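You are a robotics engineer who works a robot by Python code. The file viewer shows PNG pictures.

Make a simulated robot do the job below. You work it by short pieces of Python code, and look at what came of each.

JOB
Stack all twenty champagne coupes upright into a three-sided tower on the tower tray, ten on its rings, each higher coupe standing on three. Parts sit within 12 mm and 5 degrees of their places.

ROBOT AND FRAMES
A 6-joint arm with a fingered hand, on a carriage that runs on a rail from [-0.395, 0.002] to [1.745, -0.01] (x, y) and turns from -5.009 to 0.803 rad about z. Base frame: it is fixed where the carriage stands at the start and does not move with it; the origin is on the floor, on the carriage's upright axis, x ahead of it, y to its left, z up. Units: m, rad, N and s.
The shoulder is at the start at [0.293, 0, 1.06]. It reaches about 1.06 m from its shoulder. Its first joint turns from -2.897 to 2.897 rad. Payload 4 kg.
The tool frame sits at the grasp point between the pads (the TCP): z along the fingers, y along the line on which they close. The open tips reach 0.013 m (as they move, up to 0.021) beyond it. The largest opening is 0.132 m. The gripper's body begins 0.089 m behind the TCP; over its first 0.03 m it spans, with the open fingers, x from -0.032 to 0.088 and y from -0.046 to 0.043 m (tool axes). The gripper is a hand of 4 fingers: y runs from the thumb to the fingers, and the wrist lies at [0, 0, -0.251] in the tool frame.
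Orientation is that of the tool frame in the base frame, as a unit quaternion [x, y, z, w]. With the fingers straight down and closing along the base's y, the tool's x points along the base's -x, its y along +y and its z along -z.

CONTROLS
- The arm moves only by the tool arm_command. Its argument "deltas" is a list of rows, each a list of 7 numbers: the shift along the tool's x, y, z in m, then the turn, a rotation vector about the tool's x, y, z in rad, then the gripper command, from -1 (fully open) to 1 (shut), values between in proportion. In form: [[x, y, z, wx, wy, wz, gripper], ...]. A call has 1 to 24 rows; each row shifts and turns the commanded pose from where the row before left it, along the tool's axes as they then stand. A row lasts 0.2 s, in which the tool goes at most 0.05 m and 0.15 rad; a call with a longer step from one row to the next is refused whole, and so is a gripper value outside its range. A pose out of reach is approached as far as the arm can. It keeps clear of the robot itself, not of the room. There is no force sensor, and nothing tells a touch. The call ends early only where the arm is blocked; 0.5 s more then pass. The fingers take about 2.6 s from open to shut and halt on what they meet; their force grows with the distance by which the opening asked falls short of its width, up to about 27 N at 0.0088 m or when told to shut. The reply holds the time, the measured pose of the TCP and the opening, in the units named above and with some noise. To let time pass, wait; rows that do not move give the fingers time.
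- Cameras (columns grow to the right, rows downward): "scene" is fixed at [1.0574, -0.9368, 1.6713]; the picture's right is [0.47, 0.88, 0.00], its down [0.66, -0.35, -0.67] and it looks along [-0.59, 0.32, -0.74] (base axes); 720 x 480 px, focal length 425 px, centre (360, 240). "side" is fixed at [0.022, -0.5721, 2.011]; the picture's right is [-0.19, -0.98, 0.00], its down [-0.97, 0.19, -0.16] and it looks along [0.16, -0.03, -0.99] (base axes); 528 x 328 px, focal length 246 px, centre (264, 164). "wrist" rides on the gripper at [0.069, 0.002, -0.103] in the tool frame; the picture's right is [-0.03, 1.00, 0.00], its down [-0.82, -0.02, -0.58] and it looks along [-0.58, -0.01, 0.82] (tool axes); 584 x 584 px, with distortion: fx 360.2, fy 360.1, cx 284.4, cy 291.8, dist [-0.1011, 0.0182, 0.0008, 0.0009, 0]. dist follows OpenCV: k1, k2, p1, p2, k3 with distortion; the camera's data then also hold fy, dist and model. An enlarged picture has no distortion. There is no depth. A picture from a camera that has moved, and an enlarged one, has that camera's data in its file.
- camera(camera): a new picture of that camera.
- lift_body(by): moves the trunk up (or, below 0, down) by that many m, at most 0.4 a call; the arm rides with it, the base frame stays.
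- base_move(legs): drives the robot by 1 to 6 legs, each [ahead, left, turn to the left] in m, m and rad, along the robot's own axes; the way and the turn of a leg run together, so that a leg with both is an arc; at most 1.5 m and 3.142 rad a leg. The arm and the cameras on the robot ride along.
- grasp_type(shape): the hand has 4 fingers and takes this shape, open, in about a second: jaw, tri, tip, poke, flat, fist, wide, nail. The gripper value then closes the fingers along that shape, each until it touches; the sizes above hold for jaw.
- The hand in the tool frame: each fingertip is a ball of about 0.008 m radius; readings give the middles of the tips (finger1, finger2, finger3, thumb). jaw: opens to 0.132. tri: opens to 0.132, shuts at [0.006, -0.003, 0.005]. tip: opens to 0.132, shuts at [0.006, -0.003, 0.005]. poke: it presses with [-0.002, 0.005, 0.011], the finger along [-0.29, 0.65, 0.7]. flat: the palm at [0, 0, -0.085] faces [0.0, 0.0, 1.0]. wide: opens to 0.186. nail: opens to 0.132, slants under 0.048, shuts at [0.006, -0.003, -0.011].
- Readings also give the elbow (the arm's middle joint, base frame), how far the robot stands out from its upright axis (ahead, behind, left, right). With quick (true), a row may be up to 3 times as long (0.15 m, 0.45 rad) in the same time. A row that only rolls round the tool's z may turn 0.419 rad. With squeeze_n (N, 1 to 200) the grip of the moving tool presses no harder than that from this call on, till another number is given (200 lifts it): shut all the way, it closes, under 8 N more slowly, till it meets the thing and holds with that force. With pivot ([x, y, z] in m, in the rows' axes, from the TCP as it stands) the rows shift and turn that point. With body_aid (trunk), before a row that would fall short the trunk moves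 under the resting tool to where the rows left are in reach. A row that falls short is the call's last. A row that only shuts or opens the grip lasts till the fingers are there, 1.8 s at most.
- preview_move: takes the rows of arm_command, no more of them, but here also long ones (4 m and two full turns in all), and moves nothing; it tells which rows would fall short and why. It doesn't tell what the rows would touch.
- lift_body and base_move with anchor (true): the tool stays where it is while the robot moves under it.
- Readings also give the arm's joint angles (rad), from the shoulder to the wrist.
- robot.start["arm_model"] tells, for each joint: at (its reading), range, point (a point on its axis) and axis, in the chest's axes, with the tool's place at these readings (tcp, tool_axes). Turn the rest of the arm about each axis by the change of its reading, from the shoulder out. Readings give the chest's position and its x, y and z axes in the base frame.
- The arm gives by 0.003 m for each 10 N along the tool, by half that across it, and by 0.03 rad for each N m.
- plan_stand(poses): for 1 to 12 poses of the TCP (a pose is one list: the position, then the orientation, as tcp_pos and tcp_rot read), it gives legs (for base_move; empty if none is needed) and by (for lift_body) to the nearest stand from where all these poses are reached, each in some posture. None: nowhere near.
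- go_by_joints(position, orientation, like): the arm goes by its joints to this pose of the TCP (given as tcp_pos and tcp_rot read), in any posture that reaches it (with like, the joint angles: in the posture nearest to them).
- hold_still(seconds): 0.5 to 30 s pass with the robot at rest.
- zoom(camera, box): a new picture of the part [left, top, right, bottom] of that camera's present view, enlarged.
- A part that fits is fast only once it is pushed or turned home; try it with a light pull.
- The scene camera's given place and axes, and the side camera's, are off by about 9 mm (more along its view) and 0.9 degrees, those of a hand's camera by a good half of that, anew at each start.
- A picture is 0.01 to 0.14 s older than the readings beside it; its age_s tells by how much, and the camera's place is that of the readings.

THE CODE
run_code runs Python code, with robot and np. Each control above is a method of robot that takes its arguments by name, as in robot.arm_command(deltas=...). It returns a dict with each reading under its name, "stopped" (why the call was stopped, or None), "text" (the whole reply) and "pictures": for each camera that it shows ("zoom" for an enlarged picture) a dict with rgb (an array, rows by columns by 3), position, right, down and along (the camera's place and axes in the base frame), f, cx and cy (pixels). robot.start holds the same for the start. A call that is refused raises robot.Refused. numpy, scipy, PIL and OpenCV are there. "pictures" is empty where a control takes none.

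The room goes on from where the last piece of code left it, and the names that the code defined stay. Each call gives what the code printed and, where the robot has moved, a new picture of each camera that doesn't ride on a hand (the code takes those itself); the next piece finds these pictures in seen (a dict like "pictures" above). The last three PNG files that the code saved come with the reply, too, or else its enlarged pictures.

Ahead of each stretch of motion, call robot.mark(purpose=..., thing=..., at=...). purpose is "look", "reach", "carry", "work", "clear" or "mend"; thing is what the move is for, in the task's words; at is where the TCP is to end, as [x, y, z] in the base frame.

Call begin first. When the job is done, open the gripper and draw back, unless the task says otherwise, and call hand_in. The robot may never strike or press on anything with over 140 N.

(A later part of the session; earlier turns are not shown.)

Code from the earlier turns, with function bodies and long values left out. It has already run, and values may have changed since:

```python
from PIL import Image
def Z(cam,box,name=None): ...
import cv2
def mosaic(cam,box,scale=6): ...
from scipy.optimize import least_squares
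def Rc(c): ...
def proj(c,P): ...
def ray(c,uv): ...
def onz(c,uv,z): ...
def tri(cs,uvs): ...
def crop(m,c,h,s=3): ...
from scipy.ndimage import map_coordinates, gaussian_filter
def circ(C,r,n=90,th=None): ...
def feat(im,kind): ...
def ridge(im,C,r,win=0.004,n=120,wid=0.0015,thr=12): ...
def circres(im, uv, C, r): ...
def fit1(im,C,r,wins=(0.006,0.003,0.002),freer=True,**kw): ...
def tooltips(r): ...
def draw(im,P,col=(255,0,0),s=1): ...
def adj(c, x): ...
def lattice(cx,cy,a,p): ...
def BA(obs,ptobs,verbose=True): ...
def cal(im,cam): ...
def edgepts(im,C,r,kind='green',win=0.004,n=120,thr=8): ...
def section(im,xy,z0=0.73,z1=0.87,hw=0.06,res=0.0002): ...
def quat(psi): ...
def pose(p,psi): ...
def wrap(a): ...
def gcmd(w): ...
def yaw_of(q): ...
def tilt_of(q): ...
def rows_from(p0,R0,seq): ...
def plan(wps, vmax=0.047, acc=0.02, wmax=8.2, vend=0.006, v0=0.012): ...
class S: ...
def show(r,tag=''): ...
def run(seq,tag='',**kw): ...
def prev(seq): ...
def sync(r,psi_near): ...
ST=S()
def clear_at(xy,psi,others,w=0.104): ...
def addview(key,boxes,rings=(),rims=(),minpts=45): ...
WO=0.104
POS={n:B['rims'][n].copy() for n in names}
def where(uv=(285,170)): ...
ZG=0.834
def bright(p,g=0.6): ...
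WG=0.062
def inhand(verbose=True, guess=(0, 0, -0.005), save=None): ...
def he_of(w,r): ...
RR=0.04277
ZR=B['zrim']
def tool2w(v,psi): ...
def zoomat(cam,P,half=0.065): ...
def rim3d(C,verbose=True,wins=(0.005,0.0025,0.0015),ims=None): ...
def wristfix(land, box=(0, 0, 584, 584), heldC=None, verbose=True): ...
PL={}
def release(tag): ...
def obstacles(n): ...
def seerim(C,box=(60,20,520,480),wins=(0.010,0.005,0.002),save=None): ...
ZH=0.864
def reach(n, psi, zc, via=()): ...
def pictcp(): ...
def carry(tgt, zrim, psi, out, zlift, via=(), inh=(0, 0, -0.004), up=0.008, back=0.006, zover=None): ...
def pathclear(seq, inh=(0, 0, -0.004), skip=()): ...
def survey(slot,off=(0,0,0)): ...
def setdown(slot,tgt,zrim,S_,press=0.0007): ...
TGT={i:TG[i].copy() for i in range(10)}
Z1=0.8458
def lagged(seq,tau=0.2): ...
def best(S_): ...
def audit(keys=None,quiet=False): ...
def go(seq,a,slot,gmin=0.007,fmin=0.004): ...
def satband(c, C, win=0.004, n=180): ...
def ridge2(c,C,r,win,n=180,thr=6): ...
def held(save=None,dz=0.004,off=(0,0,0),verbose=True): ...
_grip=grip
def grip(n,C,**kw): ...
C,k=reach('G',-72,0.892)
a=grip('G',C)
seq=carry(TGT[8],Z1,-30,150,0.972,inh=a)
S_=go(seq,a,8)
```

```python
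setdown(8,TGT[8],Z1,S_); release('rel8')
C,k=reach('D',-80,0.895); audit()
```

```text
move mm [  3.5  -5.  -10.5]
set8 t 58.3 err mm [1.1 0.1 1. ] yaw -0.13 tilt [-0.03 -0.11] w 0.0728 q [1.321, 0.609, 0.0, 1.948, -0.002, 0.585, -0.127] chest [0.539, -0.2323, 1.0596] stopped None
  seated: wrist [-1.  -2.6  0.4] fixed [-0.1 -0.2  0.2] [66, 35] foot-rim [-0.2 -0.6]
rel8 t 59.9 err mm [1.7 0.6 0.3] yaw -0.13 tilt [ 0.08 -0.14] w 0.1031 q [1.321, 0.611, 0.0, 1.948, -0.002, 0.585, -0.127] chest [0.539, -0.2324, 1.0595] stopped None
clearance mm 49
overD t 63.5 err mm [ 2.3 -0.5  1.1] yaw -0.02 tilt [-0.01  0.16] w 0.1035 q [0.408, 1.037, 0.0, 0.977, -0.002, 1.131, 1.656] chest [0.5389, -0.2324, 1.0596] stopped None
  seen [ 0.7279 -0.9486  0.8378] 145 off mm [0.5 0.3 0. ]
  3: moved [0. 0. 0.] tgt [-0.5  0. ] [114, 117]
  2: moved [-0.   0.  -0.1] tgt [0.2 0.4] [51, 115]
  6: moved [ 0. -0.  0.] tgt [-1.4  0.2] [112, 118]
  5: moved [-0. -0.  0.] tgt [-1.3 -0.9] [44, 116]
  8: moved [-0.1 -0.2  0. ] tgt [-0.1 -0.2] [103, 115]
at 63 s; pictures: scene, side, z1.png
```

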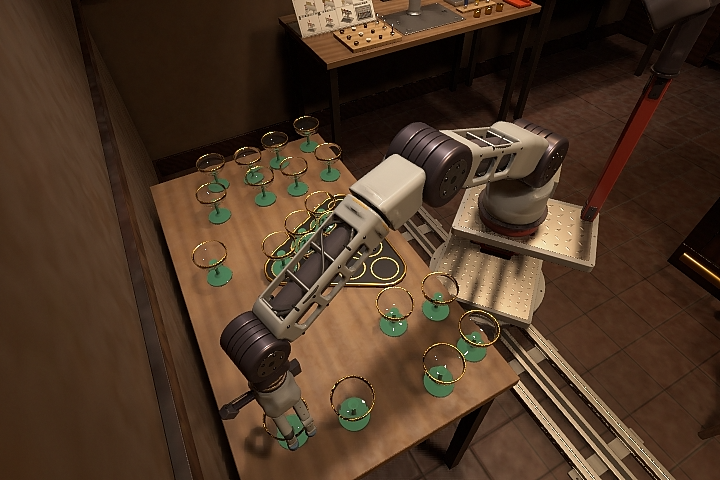

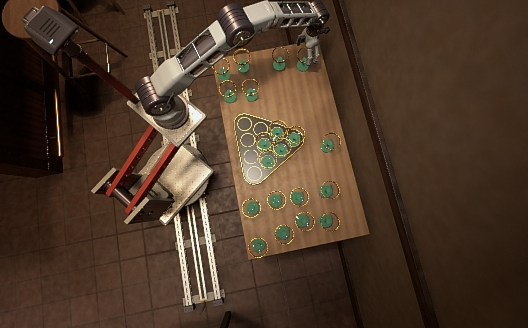

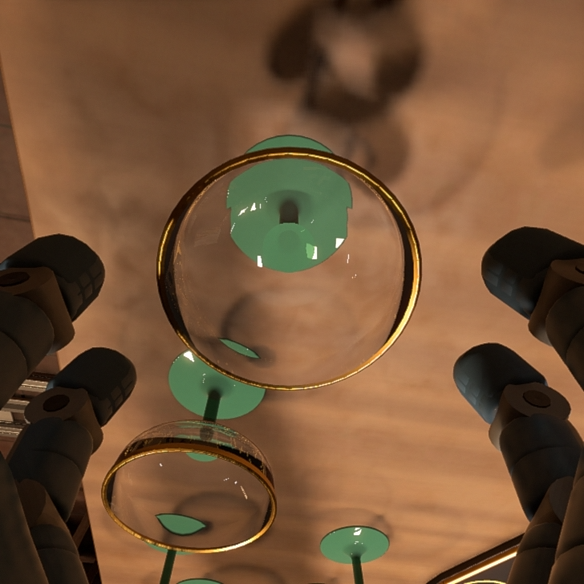

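```python
a=grip('D',C)
seq=carry(TGT[7],Z1,-90,90,0.972,inh=a); S_=go(seq,a,7)
```

```text
true-cmd mm [0.4 0.6 0.5]
gripD t 65.9 err mm [ 1.6 -0.2  1. ] yaw -0.02 tilt [-0.01  0.16] w 0.0722 q [0.41, 1.073, 0.0, 0.986, -0.002, 1.086, 1.655] chest [0.539, -0.2325, 1.0595] stopped None
   [[0.0185, 0.0409, 0.0048], [-0.0178, 0.0411, 0.0058], [-0.0177, -0.0448, 0.0053], [0.0183, -0.0457, 0.0053]]
  in hand mm [-0.5 -0.8 -3.6] foot [-0.3 -0.6 92.6]
  rows 24 coupe gap mm 10.0 8 finger gap mm 12.6 8
  rows 34 coupe gap mm 10.9 8 finger gap mm 13.1 8
over7 t 71.1 err mm [ 1.4  0.  -0.4] yaw -0.16 tilt [-0.08  0.08] w 0.0719 q [1.353, 0.452, 0.0, 2.248, -0.003, 0.443, 0.89] chest [0.539, -0.2324, 1.0595] stopped None
  in hand mm [-0.5 -0.6 -3.3] foot-rim mm [-0.2 -0.6] true-cmd [-0.3  0.1  0. ]
  pose shift mm [ 2.5  0.2 -0.1] [0, 0, 44, 36, 28, 43, 49, 46] 156
  wrist [ 0.273  -0.5554  0.8535] fixed-up [ 0.2755 -0.5552  0.8534] fixed cams [ 0.2771 -0.5541  0.8551] [26, 28]
  target [ 0.2736 -0.5616]
at 71 s; pictures: scene, side, z1.png
```

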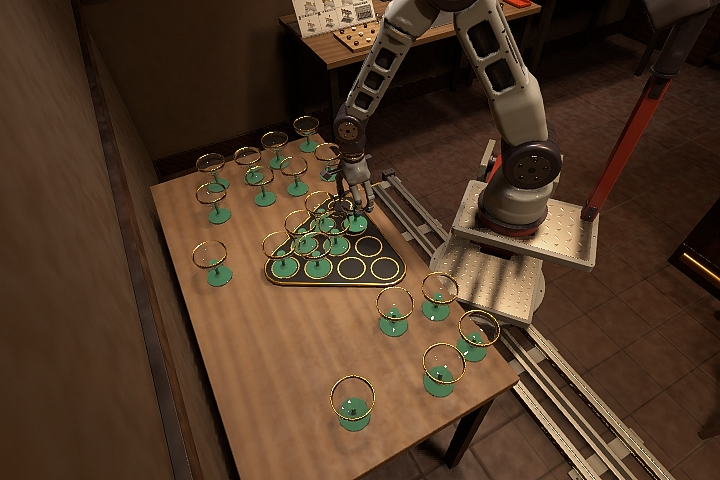

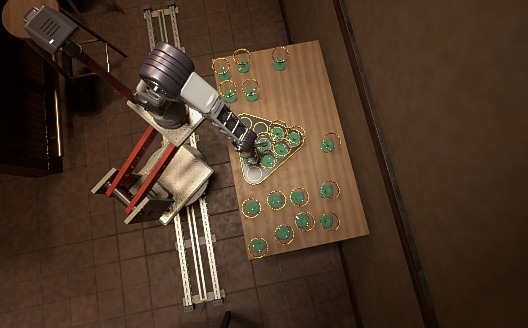

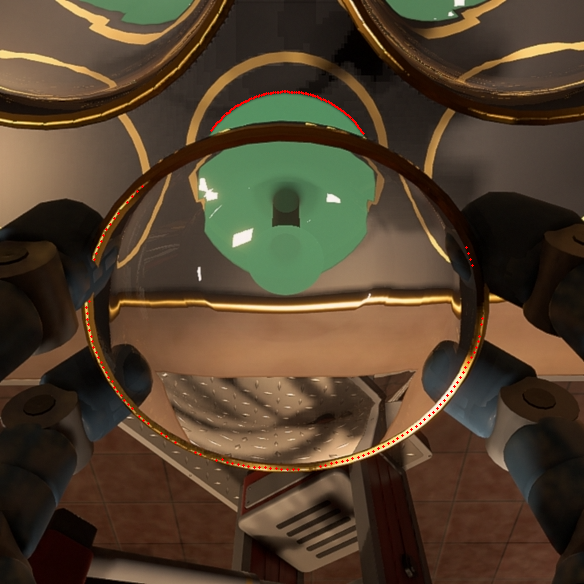

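```python
setdown(7,TGT[7],Z1,S_); release('rel7')
print([(p,int(1e3*clear_at(POS['C'],p,obstacles('C')))) for p in range(-150,60,15)])
C,k=reach('C',-60,0.895); audit()
```

```text
move mm [-2.  -6.4 -8.3]
set7 t 72.0 err mm [-0.4 -0.6  1.6] yaw -0.16 tilt [-0.08  0.08] w 0.0719 q [1.349, 0.478, 0.0, 2.229, -0.002, 0.433, 0.894] chest [0.5389, -0.2325, 1.0595] stopped None
  seated: wrist [-3.5 -0.6 -0.1] fixed [-0.9 -0.7  0.6] [24, 23] foot-rim [-0.1 -0.6]
rel7 t 73.6 err mm [-0.3 -0.5  2.1] yaw -0.16 tilt [-0.08  0.08] w 0.102 q [1.349, 0.476, 0.0, 2.229, -0.002, 0.435, 0.894] chest [0.539, -0.2324, 1.0595] stopped None
[(-150, 90), (-135, 101), (-120, 115), (-105, 126), (-90, 129), (-75, 113), (-60, 99), (-45, 89), (-30, 84), (-15, 85), (0, 85), (15, 84), (30, 90), (45, 101)]
clearance mm 99
overC t 77.1 err mm [ 0.2 -0.3  1.8] yaw -0.1 tilt [ 0.1  -0.06] w 0.1021 q [0.311, 0.764, 0.0, 1.539, 0.002, 0.838, 1.405] chest [0.5389, -0.2324, 1.0596] stopped None
  seen [ 0.7585 -0.8199  0.8374] 136 off mm [ 0.4  0.5 -0.4]
  3: moved [-0.  0.  0.] tgt [-0.5  0. ] [117, 117]
  2: moved [ 0. -0.  0.] tgt [0.2 0.4] [115, 116]
  6: moved [-0. -0. -0.] tgt [-1.5  0.2] [113, 117]
  5: moved [ 0.  -0.  -0.1] tgt [-1.3 -0.9] [119, 116]
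  8: moved [-0. -0.  0.] tgt [-0.1 -0.2] [106, 115]
  7: moved [-0.9 -0.7  0.1] tgt [-0.9 -0.7] [116, 113]
at 77 s; pictures: scene, side, z1.png
```

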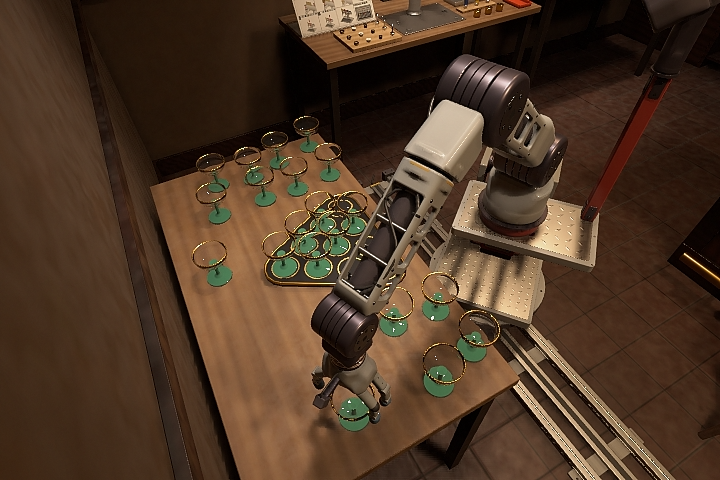

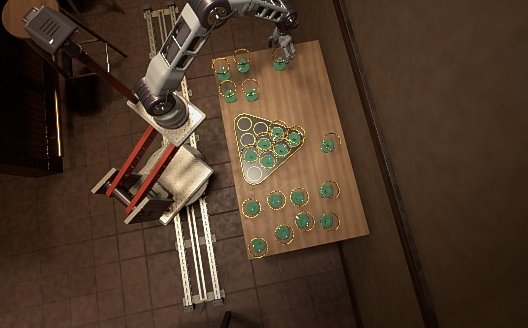

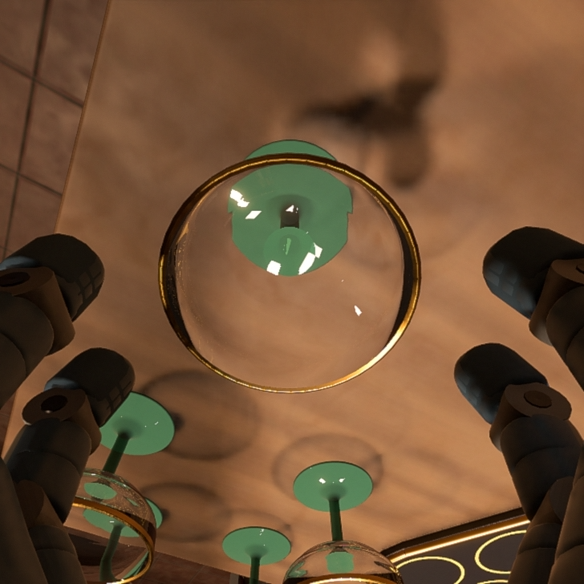

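```python
def carry(tgt,zrim,psi,out,zlift,via=(),inh=(0,0,-0.004),up=0.008,back=0.006,zover=None,r1=None,r2=None,wide=0.008):
    o=np.array([np.cos(np.radians(out)),np.sin(np.radians(out)),0]); seat=np.r_[tgt,zrim]-tool2w(inh,psi)
    robot.mark(purpose='carry',thing='champagne coupe',at=list(map(float,seat)))
    p=ST.p; end=seat+o*back+[0,0,up]; zover=zlift if zover is None else zover
    wps=[(p,ST.psi,WG,0,1),([p[0],p[1],p[2]+0.006],ST.psi,WG,0,0.014),([p[0],p[1],zlift],ST.psi,WG,r1 or min(0.03,(zlift-p[2])*0.45),1)]
    for v in via: wps.append((v[0],v[1],WG,v[2],1))
    q=end+o*wide; wps+=[([q[0],q[1],zover],psi,WG,r2 or min(0.03,(zover-end[2])*0.6),0.047),(end,psi,WG,0,0.033)]
    seq=plan(wps,v0=0.007,vend=0.005,acc=0.015); ST.seq=seq; return seq
a=grip('C',C)
seq=carry(TGT[9]+[-0.0003,0],Z1,-30,150,0.89,inh=a,via=[([0.50,-0.72,0.975],-48,0.1)],zover=0.972); S_=go(seq,a,9)
```

```text
true-cmd mm [ 1.  -0.6  0.8]
gripC t 79.2 err mm [ 0.6 -1.4  0.8] yaw -0.16 tilt [ 0.26 -0.02] w 0.0736 q [0.312, 0.81, 0.0, 1.552, 0.003, 0.778, 1.405] chest [0.539, -0.2325, 1.0595] stopped None
   [[0.0175, 0.0411, 0.0047], [-0.0184, 0.0421, 0.0042], [-0.0189, -0.0443, 0.0052], [0.0189, -0.0474, 0.0051]]
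  in hand mm [ 0.2 -0.6 -4.9] foot [-0.3  0.  91.3]
  rows 21 coupe gap mm 9.4 7 finger gap mm 13.8 7
  rows 30 coupe gap mm 10.4 7 finger gap mm 14.0 7
over9 t 83.8 err mm [ 1.6 -0.8 -0.7] yaw -0.27 tilt [0.03 0.11] w 0.0723 q [1.504, 0.552, 0.0, 2.039, -0.002, 0.552, -0.307] chest [0.539, -0.2324, 1.0595] stopped None
  in hand mm [ 0.7 -0.4 -5. ] foot-rim mm [-0.9 -0.1] true-cmd [ 0.5 -1.3  0.3]
  pose shift mm [2.  2.9 0.4] [0, 0, 42, 44, 48] 88
  wrist [ 0.1769 -0.5595  0.8542] fixed-up [ 0.1789 -0.5566  0.8547] fixed cams [ 0.1788 -0.5563  0.8544] [63, 31]
  target [ 0.1816 -0.5608]
at 84 s; pictures: scene, side, z1.png
```

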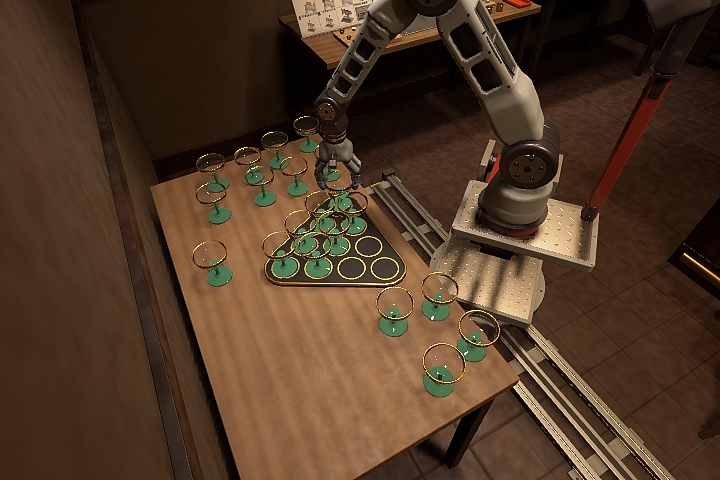

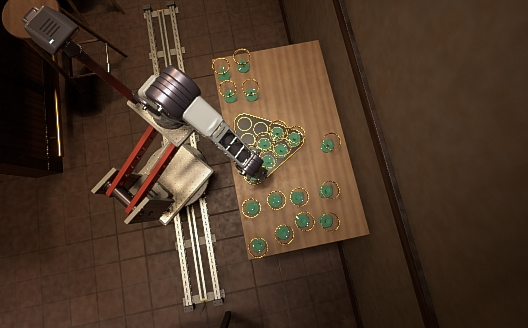

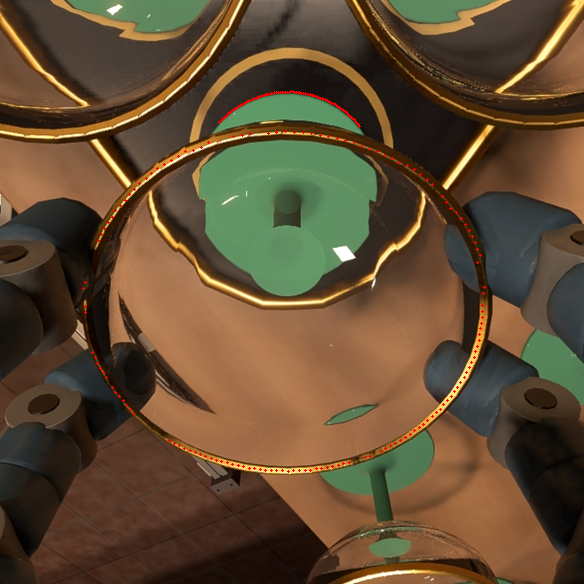

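```python
setdown(9,TGT[9],Z1,S_); release('rel9')
C,k=reach('F',-105,0.892); audit()
```

```text
move mm [ 2.7 -4.4 -9.4]
set9 t 84.7 err mm [1.8 0.1 1.5] yaw -0.27 tilt [ 0.11 -0.03] w 0.0723 q [1.494, 0.569, 0.0, 2.037, -0.002, 0.534, -0.298] chest [0.5389, -0.2324, 1.0596] stopped None
  seated: wrist [-1.3 -4.1  0.2] fixed [-0.4  0.2  0.4] [62, 27] foot-rim [-0.4 -0.3]
rel9 t 86.4 err mm [ 1.9 -0.2  0.5] yaw -0.27 tilt [ 0.11 -0.03] w 0.1039 q [1.494, 0.571, 0.0, 2.037, -0.002, 0.534, -0.298] chest [0.539, -0.2324, 1.0595] stopped None
clearance mm 53
overF t 89.4 err mm [ 1.5 -0.7  0.5] yaw -0.11 tilt [-0.07  0.09] w 0.1042 q [0.483, 0.403, 0.0, 2.274, -0.005, 0.464, 2.021] chest [0.5389, -0.2324, 1.0596] stopped None
  seen [ 0.6123 -0.6318  0.8377] 154 off mm [-0.1  0.4 -0.1]
  3: moved [ 0.  0. -0.] tgt [-0.5  0. ] [115, 117]
  2: moved [ 0. -0.  0.] tgt [0.2 0.4] [115, 116]
  6: moved [ 0.  0. -0.] tgt [-1.5  0.2] [116, 115]
  5: moved [0. 0. 0.] tgt [-1.3 -0.9] [118, 116]
  8: moved [-0. -0. -0.] tgt [-0.1 -0.3] [111, 111]
  7: moved [-0.   0.1 -0.1] tgt [-0.9 -0.7] [119, 111]
  9: moved [-0.7  0.2 -0. ] tgt [-0.7  0.2] [102, 97]
at 89 s; pictures: scene, side, z1.png
```

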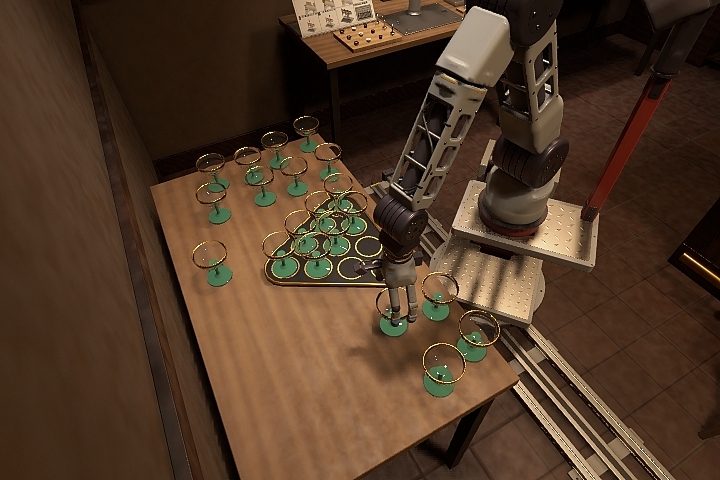

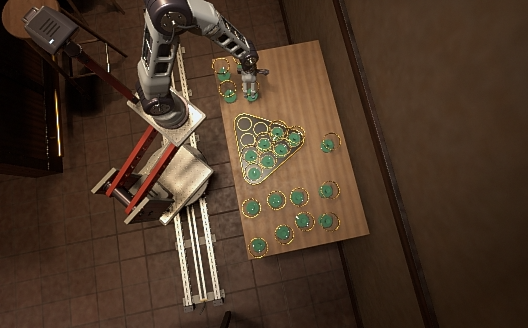

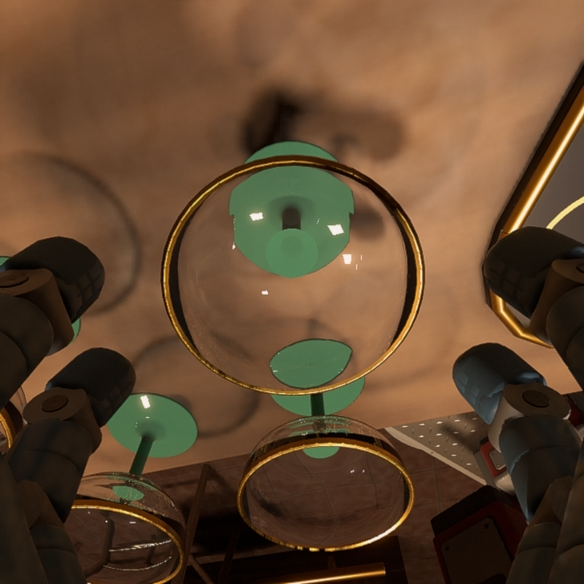

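```python
a=grip('F',C)
seq=carry(TGT[1],Z1,-150,30,0.872,inh=a,wide=0.015); S_=go(seq,a,1)
```

```text
true-cmd mm [ 0.8 -2.1  1. ]
gripF t 91.6 err mm [ 2.1 -1.4  1.1] yaw -0.02 tilt [ 0.07 -0.09] w 0.0729 q [0.483, 0.471, 0.0, 2.29, -0.002, 0.38, 2.019] chest [0.539, -0.2325, 1.0595] stopped None
   [[0.0178, 0.0439, 0.005], [-0.0177, 0.0397, 0.0055], [-0.0178, -0.0443, 0.0053], [0.0179, -0.0466, 0.0058]]
  in hand mm [ 0.9  0.1 -3.9] foot [ 0.7  0.3 92.3]
  rows 10 coupe gap mm 9.2 2 finger gap mm 14.3 2
  rows 16 coupe gap mm 10.5 2 finger gap mm 15.8 2
over1 t 94.0 err mm [ 1.  -0.9  0.6] yaw -0.09 tilt [-0.03  0.11] w 0.0728 q [0.953, 0.461, 0.0, 2.227, 0.002, 0.456, 2.334] chest [0.539, -0.2324, 1.0595] stopped None
  in hand mm [ 1.2  0.1 -4.6] foot-rim mm [0.2 0.5] true-cmd [ 0.5 -0.3  0.6]
  pose shift mm [ 0.1 -1.9 -0.1] [0, 34, 0, 41, 0, 0, 0, 46, 42] 102
  wrist [ 0.4178 -0.6407  0.8551] fixed-up [ 0.4179 -0.6426  0.855 ] fixed cams [ 0.4178 -0.6423  0.8546] [64, 34]
  target [ 0.4124 -0.6432]
at 94 s; pictures: scene, side, z1.png
```

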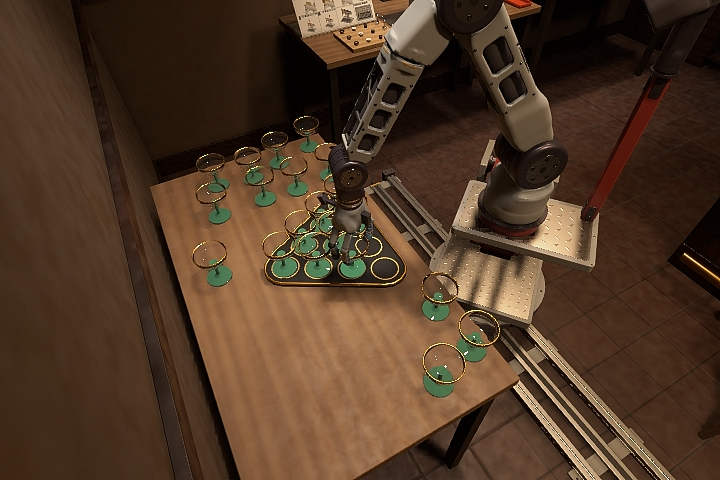

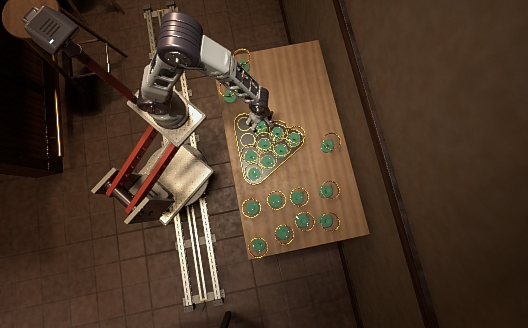

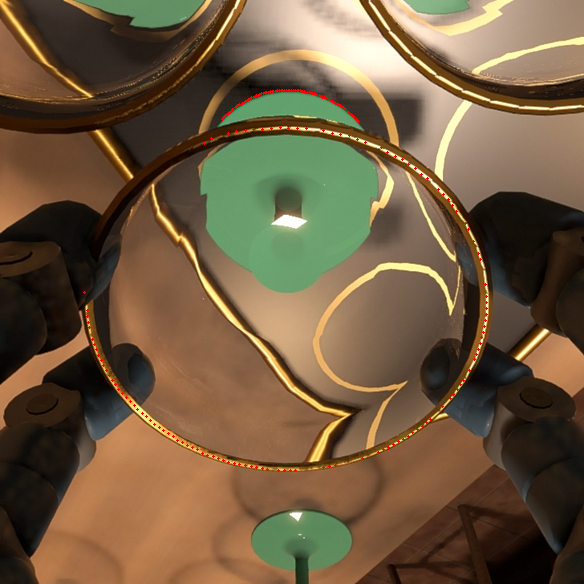

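```python
setdown(1,TGT[1]+[0.0007,0],Z1,S_); release('rel1')
def reach(n,psi,zc,via=(),off=(0,0),zt=None):
    xy=POS[n]-tool2w([off[0],off[1],0],psi)[:2]; print('clearance mm',int(1e3*clear_at(xy,psi,obstacles(n))))
    robot.mark(purpose='reach',thing='champagne coupe',at=[*map(float,xy),ZG])
    p=ST.p; wps=[(p,ST.psi,WO,0,1),([p[0],p[1],zc],ST.psi,WO,max(zc-p[2]-0.026,0.005),0.03)]
    for v in via: wps.append((v[0],v[1],WO,v[2],1))
    zt=zt or max(ZH+0.02,min(wps[-1][0][2],0.90))
    wps+=[([*xy,zt],psi,WO,zt-ZH-0.002,1),([*xy,ZH],psi,WO,0,0.03)]
    seq=plan(wps,vend=0.01)
    g,f=pathclear(seq,None); g2,f2=pathclear(lagged(seq),None); assert min(f,f2)>0.003
    t=prev(seq); assert t.startswith('every row'),t
    r=run(seq,'over'+n)
    C,k=seerim([*POS[n],ZR],save='z1.png'); print('  seen',C,k,'off mm',np.round((C-[*POS[n],ZR])*1e3,1)); return C,k
OFF=(0.0213,-0.0006)
C,k=reach('B',-95,0.892,off=OFF); audit()
```

```text
move mm [-4.8 -0.8 -9.7]
set1 t 95.0 err mm [ 1.8 -0.9  1.1] yaw -0.09 tilt [-0.11 -0.03] w 0.0728 q [0.963, 0.483, 0.0, 2.224, 0.0, 0.433, 2.323] chest [0.5389, -0.2324, 1.0596] stopped None
  seated: wrist [ 0.   0.5 -0.5] fixed [ 0.  -0.1  0.1] [64, 32] foot-rim [-0.1  0.2]
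rel1 t 96.6 err mm [ 1.7 -0.8  1.2] yaw -0.09 tilt [-0.14  0.08] w 0.1034 q [0.963, 0.483, 0.0, 2.222, 0.0, 0.435, 2.325] chest [0.539, -0.2324, 1.0595] stopped None
clearance mm 21
  rows 11 coupe gap mm 1000.0 None finger gap mm 5.9 1
  rows 17 coupe gap mm 1000.0 None finger gap mm 5.9 1
overB t 99.3 err mm [ 1.  -0.8  0. ] yaw -0.19 tilt [-0.08 -0.08] w 0.1035 q [0.07, 0.459, 0.0, 2.161, -0.003, 0.522, 2.262] chest [0.539, -0.2324, 1.0596] stopped None
  seen [ 0.7869 -0.6204  0.8377] 138 off mm [-0.5  1.1 -0.1]
  3: moved [-0.  0.  0.] tgt [-0.5  0. ] [115, 117]
  2: moved [0. 0. 0.] tgt [0.2 0.4] [117, 119]
  6: moved [ 0.1 -0.   0. ] tgt [-1.4  0.2] [112, 118]
  5: moved [-0. -0. -0.] tgt [-1.4 -0.9] [119, 116]
  8: moved [-0. -0. -0.] tgt [-0.2 -0.3] [111, 112]
  7: moved [ 0.  -0.1  0.1] tgt [-0.9 -0.7] [119, 110]
  9: moved [-0. -0. -0.] tgt [-0.7  0.2] [97, 102]
  1: moved [-0.2 -0.1 -0. ] tgt [ 0.5 -0.1] [115, 115]
at 99 s; pictures: scene, side, z1.png
```

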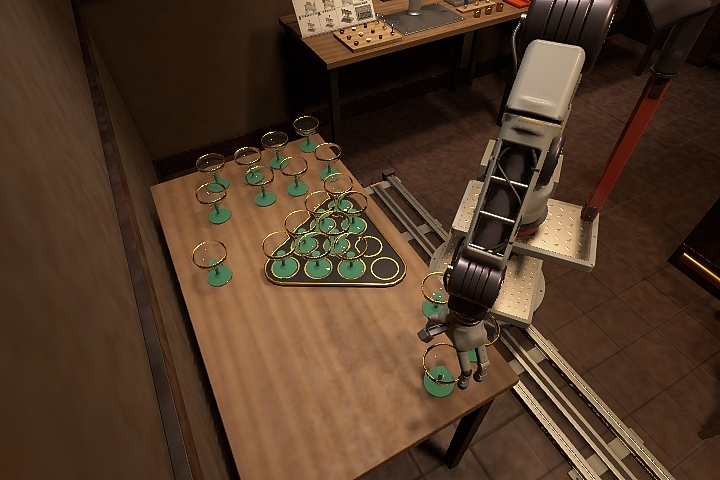

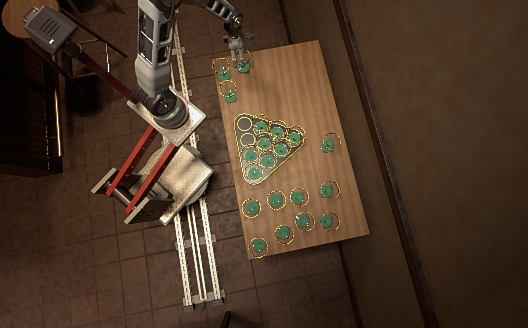

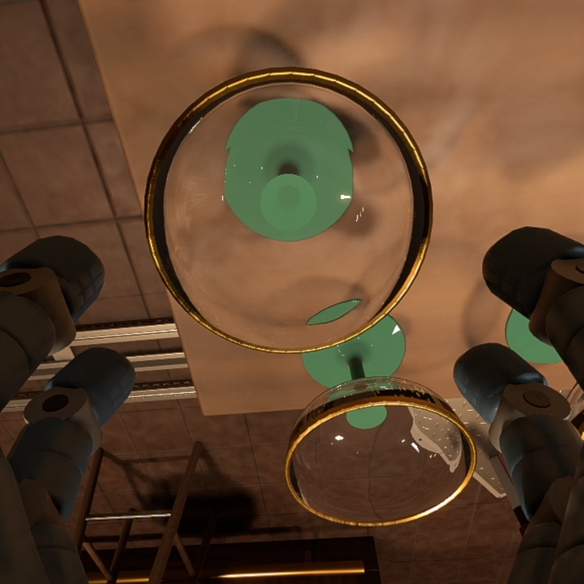

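```python
ST.off=(OFF[0],OFF[1],0)
a=grip('B',C,off=OFF,wg=0.068)
w=robot.camera(camera='wrist')['pictures']['wrist']; Image.fromarray(bright(w,0.75)).save('z1.png')
s=zoomat('scene',np.r_[POS['B'],0.82]); Image.fromarray(bright(s,0.75)).save('z2.png')
```

```text
true-cmd mm [ 0.5 -1.5  0.3]
gripB t 101.3 err mm [ 1.1 -0.9 -0.1] yaw -0.27 tilt [-0.08  0.08] w 0.0691 q [0.068, 0.52, 0.0, 2.178, -0.003, 0.443, 2.264] chest [0.539, -0.2324, 1.0595] stopped None
   [[0.0177, 0.0453, 0.0064], [-0.0181, 0.0319, 0.0042], [-0.0178, -0.0321, 0.0039], [0.0184, -0.0491, 0.0051]]
  in hand mm [22.   0.4 -3.8] foot [nan nan nan]
at 101 s; pictures: scene, side, z1.png, z2.png
```

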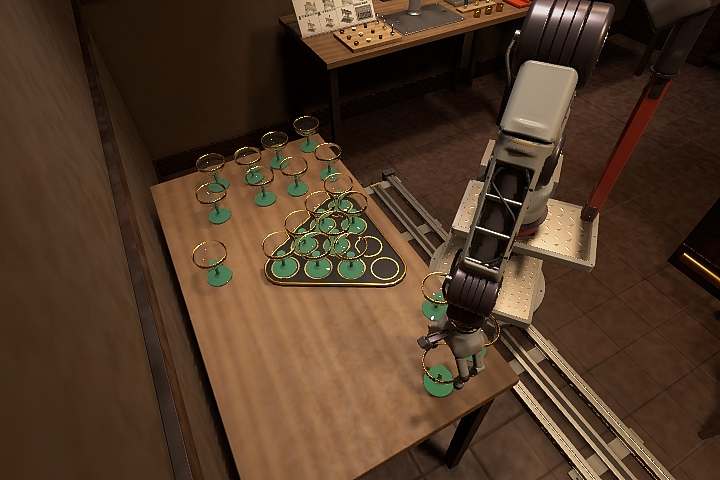

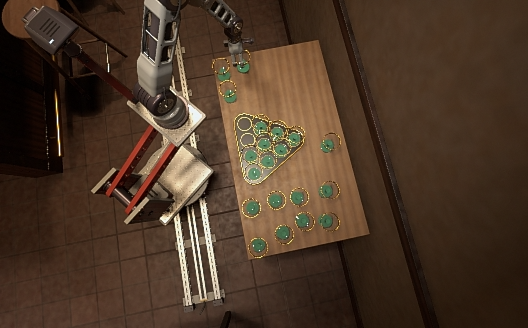

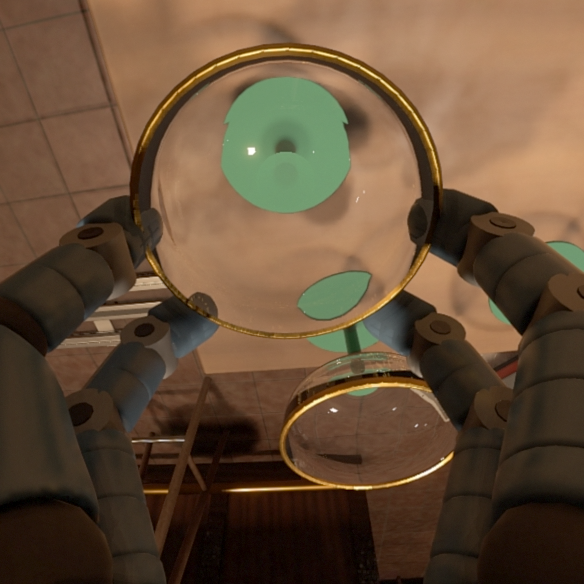

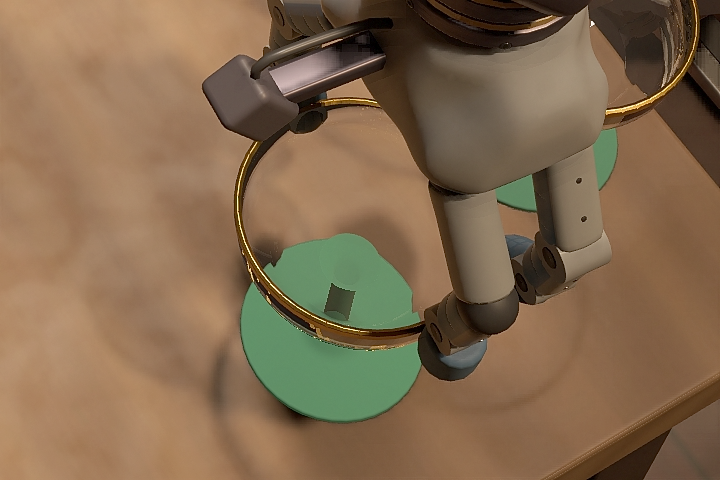

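```python
def footscene(C,cam='scene',save=None):
    s=zoomat(cam,C-[0,0,0.05]); Cf=C-[0,0,0.0962]
    for w in (0.010,0.004,0.002):
        uf=edgepts(s,Cf,0.034,win=w,n=240,thr=12)
        uf=uf[np.min([np.linalg.norm(onz(s,uf,C[2]-dz)[:,:2]-C[:2],axis=1)-rr for dz,rr in((0,0.046),(0.012,0.044),(0.022,0.038),(0.03,0.028))],axis=0)>0]
        of=least_squares(lambda x:circres(s,uf,np.r_[x,Cf[2]],0.0341),Cf[:2],loss='cauchy',f_scale=1,x_scale=1e-3); Cf[:2]=of.x
    if save: Image.fromarray(bright(s,0.75)).save(save)
    return Cf,len(uf)
F0,n=rim3d(np.r_[POS['B'],ZR]); print(F0,n,footscene(F0)[0]-F0)
p=ST.p.copy()
robot.mark(purpose='carry',thing='champagne coupe',at=[0.378,-0.541,0.842])
r=run(plan([(p,ST.psi,WG,0,1),(p+[0,0,0.028],ST.psi,WG,0,0.008)],v0=0.004,vend=0.004,acc=0.005),'liftB'); print(r['fingertips'])
C,Cf,a_,b_=held('z1.png'); tp,R=pictcp(); print('in hand',R.T@(C-tp))
F,n=rim3d(C); print(F,n,footscene(F,save='z2.png')[0]-F)
```

```text
[ 0.7856 -0.6218  0.8383] [48, 47] [ 0.0012 -0.0003 -0.0962]
liftB t 102.6 err mm [ 0.  -0.9  0.3] yaw -0.19 tilt [-0.08  0.08] w 0.068 q [0.068, 0.459, 0.0, 2.169, -0.002, 0.513, 2.262] chest [0.539, -0.2325, 1.0595] stopped None
[[0.0178, 0.046, 0.0057], [-0.018, 0.0296, 0.0035], [-0.0183, -0.0304, 0.0048], [0.0184, -0.0491, 0.0051]]
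  rim [ 0.785  -0.6203  0.8676] in tool mm [22.7  0.6 -6.1] 105 foot [nan nan nan] 0
in hand [ 0.022   0.0009 -0.0045]
[ 0.7855 -0.6222  0.8663] [48, 43] [ 0.0012  0.0019 -0.0962]
at 103 s; pictures: scene, side, z1.png, z2.png
```

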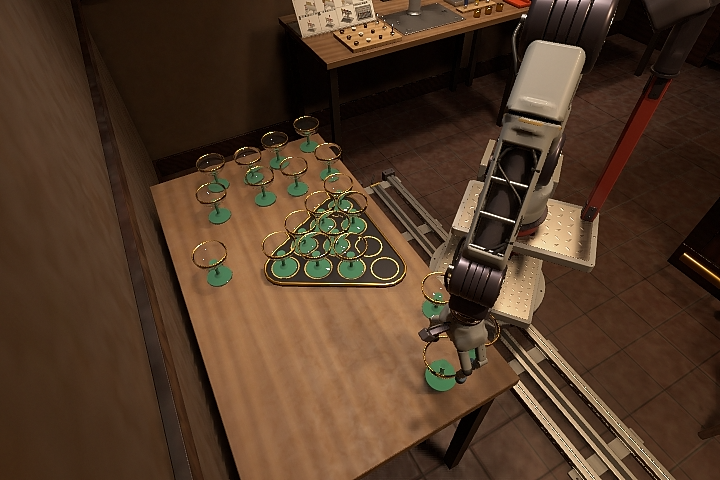

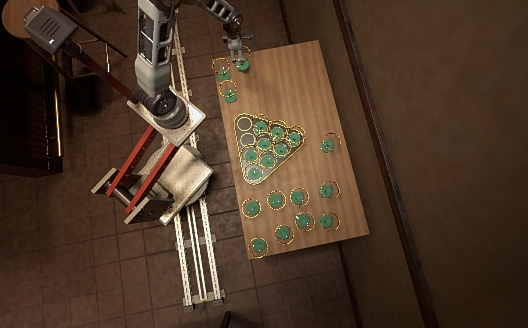

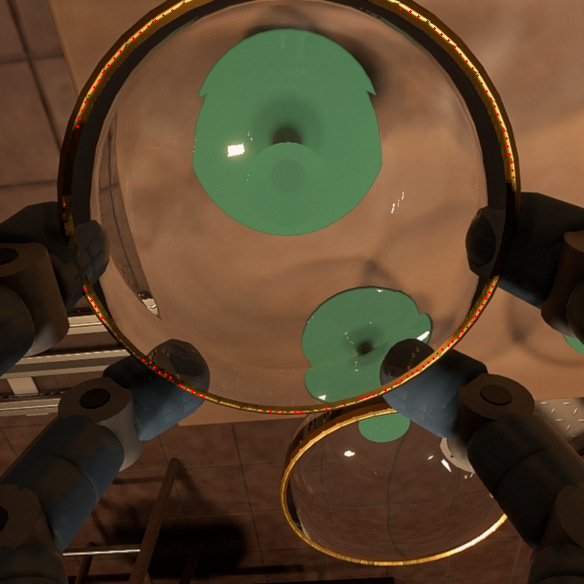

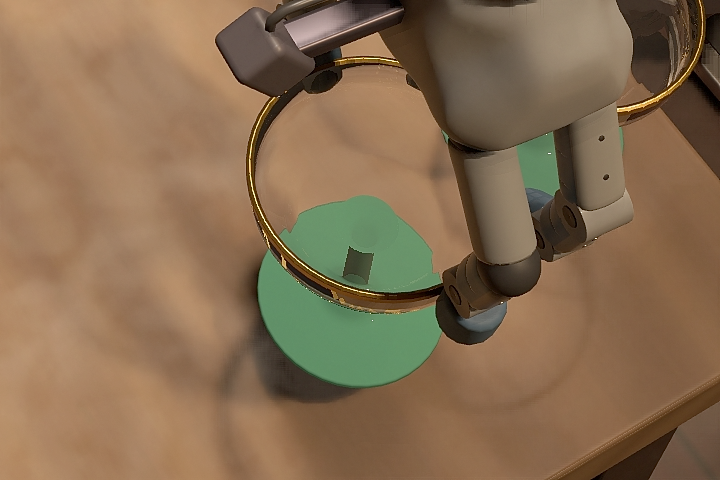

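```python
a=np.array([0.022,0.0007,-0.0042]); ST.inh=a; psi=-120.5
o=np.array([np.cos(np.radians(60)),np.sin(np.radians(60)),0]); seat=np.r_[TGT[4],Z1]-tool2w(a,psi); end=seat+o*0.006+[0,0,0.008]
robot.mark(purpose='carry',thing='champagne coupe',at=list(map(float,seat)))
wps=[(ST.p,ST.psi,WG,0,1),([0.72,-0.64,0.875],-100,WG,0.04,0.035),([0.56,-0.61,0.897],-112,WG,0.06,0.035),([0.45,-0.548,0.90],psi,WG,0.03,0.03),([*(end+o*0.007)[:2],0.90],psi,WG,0.02,0.025),(end,psi,WG,0,0.015)]
seq=plan(wps,v0=0.006,vend=0.004,acc=0.008)
pathclear(seq,a); pathclear(lagged(seq),a); print(prev(seq)); print(min(np.linalg.norm(s_[0]+[0,0,0.251]-[0.539,-0.2324,1.0595]) for s_ in seq))
pathclear([(seat,psi,WG)],a) if False else None
# finger gaps at the seat
for w_ in (0.087,0.093,0.104):
    tips=[seat+tool2w([0.018,s*(w_/2+0.008),0],psi) for s in(-1,1)]
    print(w_,[round(1e3*(min(np.linalg.norm(t[:2]-PL[k][:2]) for k in PL)-0.044-0.0105),1) for t in tips])
print([round(1e3*(np.linalg.norm(TGT[4]-PL[k][:2])-0.088),1) for k in (7,5,1)])
```

```text
rows 19 coupe gap mm 10.8 1 finger gap mm 12.5 1
  rows 28 coupe gap mm 11.1 1 finger gap mm 12.7 1
every row is in reach
fingertips at the last pose, as now bent (base frame): [[0.336, -0.528, 0.845], [0.368, -0.505, 0.846], [0.419, -0.536, 0.846], [0.417, -0.576, 0.845]]
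0.3416552171588913
0.087 [np.float64(6.0), np.float64(7.9)]
0.093 [np.float64(4.7), np.float64(6.5)]
0.104 [np.float64(2.5), np.float64(4.2)]
[np.float64(7.4), np.float64(8.5), np.float64(6.8)]
at 103 s; pictures: scene, side
```

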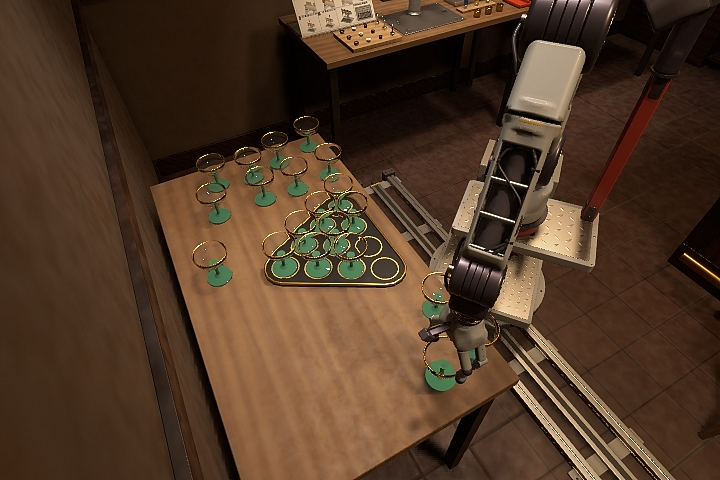

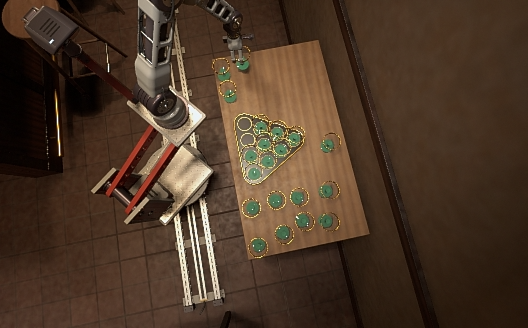

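```python
r=run(seq,'over4'); print(r['fingertips']); S_=survey(4,off=ST.off); print(TGT[4])
print(footscene(best(S_),save='z2.png')[0]-best(S_))
w=robot.camera(camera='wrist')['pictures']['wrist']; Image.fromarray(bright(w,0.75)).save('z3.png')
```

```text
over4 t 106.9 err mm [2.  1.7 0.8] yaw 0.09 tilt [-0.11  0.2 ] w 0.0688 q [1.14, 0.346, 0.0, 2.468, -0.007, 0.33, 1.637] chest [0.539, -0.2325, 1.0595] stopped None
[[0.0185, 0.0455, 0.0048], [-0.0174, 0.0337, 0.0046], [-0.0185, -0.0331, 0.0041], [0.0184, -0.0491, 0.0051]]
  in hand mm [22.4  0.5 -5.9] foot-rim mm [nan nan] true-cmd [1.5 0.4 1.1]
  pose shift mm [ 0.4 -0.7  0.5] [0, 0, 0, 0, 34, 0, 33, 24, 0] 72
  wrist [ 0.3725 -0.5546  0.8565] fixed-up [ 0.3729 -0.5554  0.857 ] fixed cams [ 0.371  -0.5554  0.8563] [30, 29]
[ 0.3681 -0.5597]
[ 0.0065  0.0023 -0.0962]
at 107 s; pictures: scene, side, z1.png, z2.png, z3.png
```

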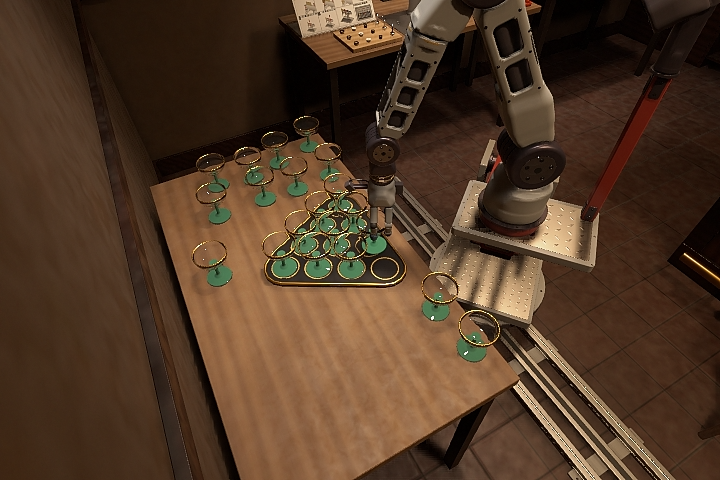

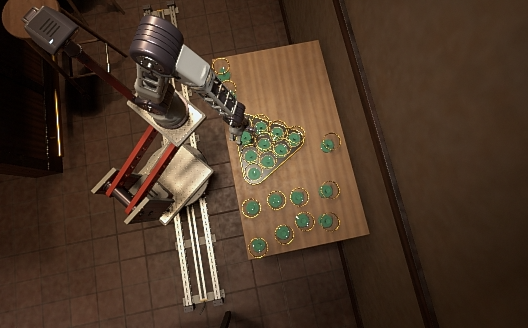

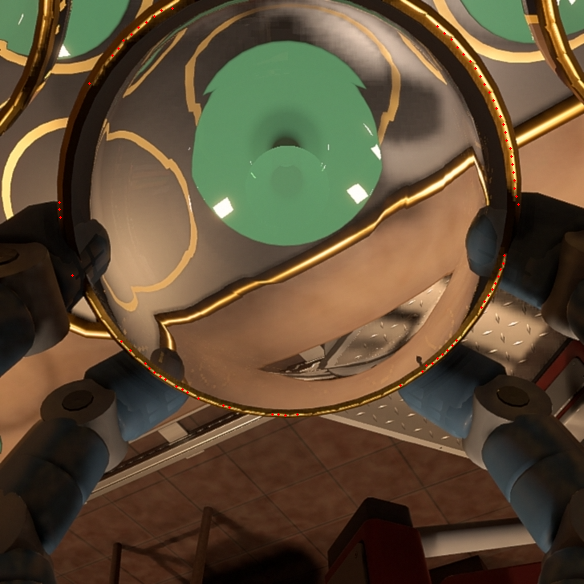

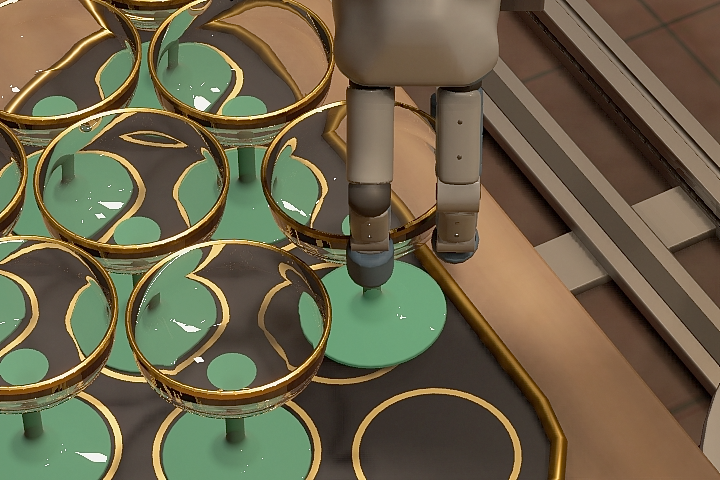

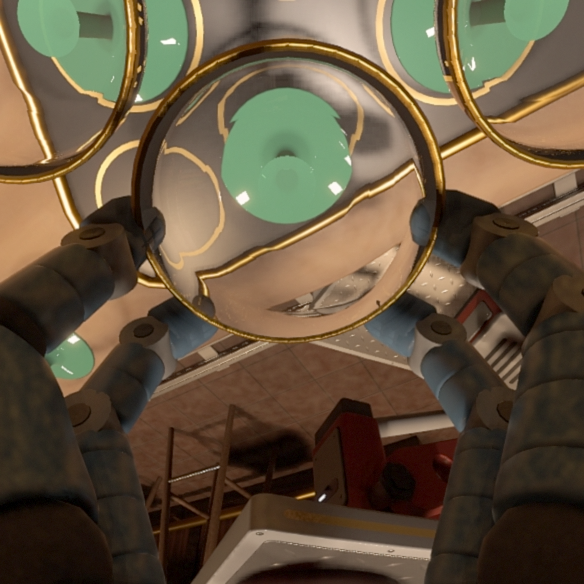

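```python
def circ3(C,nrm,r,th):
    u=np.cross([0,1,0],nrm); u/=np.linalg.norm(u); v=np.cross(nrm,u)
    return C+r*(np.cos(th)[:,None]*u+np.sin(th)[:,None]*v)
def res3(im,uv,C,nrm,r):
    d=ray(im,uv); t=((C-im['position'])@nrm)/(d@nrm); q=im['position']+d*t[:,None]-C
    u=np.cross([0,1,0],nrm); u/=np.linalg.norm(u); v=np.cross(nrm,u); th=np.arctan2(q@v,q@u)
    p0=proj(im,circ3(C,nrm,r,th)); p1=proj(im,circ3(C,nrm,r,th+1e-3)); tt=p1-p0; tt/=np.linalg.norm(tt,axis=1,keepdims=True); e=uv-p0
    return (e[:,0]*tt[:,1]-e[:,1]*tt[:,0])/im['f']*np.linalg.norm(C-im['position'])*1e3
def pose5(C,foot0=None,save=None):
    sc=zoomat('scene',C-[0,0,0.04]); sd=zoomat('side',C)
    U=[ridge(im,C,RR,win=0.003) for im in (sc,sd)]
    Cf=(C-[0,0,0.0962]) if foot0 is None else foot0
    uf=edgepts(sc,Cf,0.034,win=0.003,n=240,thr=12)
    for G in [C]+[v for k,v in PL.items() if np.linalg.norm(v-C)>0.02]:
        uf=uf[np.min([np.linalg.norm(onz(sc,uf,G[2]-dz)[:,:2]-G[:2],axis=1)-rr for dz,rr in((0,0.046),(0.012,0.044),(0.022,0.038),(0.03,0.028))],axis=0)>0]
    def f(x):
        nrm=np.array([x[3],x[4],1]); nrm/=np.linalg.norm(nrm)
        return np.concatenate([res3(im,uv,x[:3],nrm,RR) for im,uv in zip((sc,sd),U)]+[res3(sc,uf,x[:3]-0.0958*nrm,nrm,0.0342)])
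    o=least_squares(f,np.r_[C,(C-Cf)[:2]/0.096],loss='cauchy',f_scale=0.4,x_scale=[1e-3]*3+[1e-2]*2)
    print('  rim',o.x[:3],'lean deg',np.degrees(o.x[3:]),[len(u) for u in U],len(uf),(np.abs(o.fun)<0.7).sum())
    return o.x
Cb=best(S_); X=pose5(Cb,footscene(Cb)[0])
print('check on standing coupe'); pose5(PL[1]); pose5(np.r_[POS['E'],ZR])
# rim plane from the wrist camera alone
c=cal(Z('wrist',[110,20,470,380]),'wrist'); C=S_[0]; uv=ridge2(c,C,RR,0.003)
def f(x):
    nrm=np.array([x[3],x[4],1]); nrm/=np.linalg.norm(nrm); return res3(c,uv,x[:3],nrm,RR)
o=least_squares(f,np.r_[C,X[3:]],loss='cauchy',f_scale=0.3,x_scale=[1e-3]*3+[1e-2]*2); print(o.x[:3],np.degrees(o.x[3:]),len(uv))
```

```text
rim [ 0.3724 -0.5559  0.855 ] lean deg [-3.5941 -2.9014] [75, 51] 135 163
check on standing coupe
  rim [ 0.413  -0.6434  0.8458] lean deg [0.0332 0.026 ] [112, 103] 194 385
  rim [ 0.628  -0.5164  0.8376] lean deg [-0.1356  0.2651] [119, 73] 172 333
[ 0.3719 -0.5552  0.8552] [-2.1149 -3.8686] 93
at 107 s; pictures: 469_zoom.png, 470_zoom.png, 471_zoom.png
```

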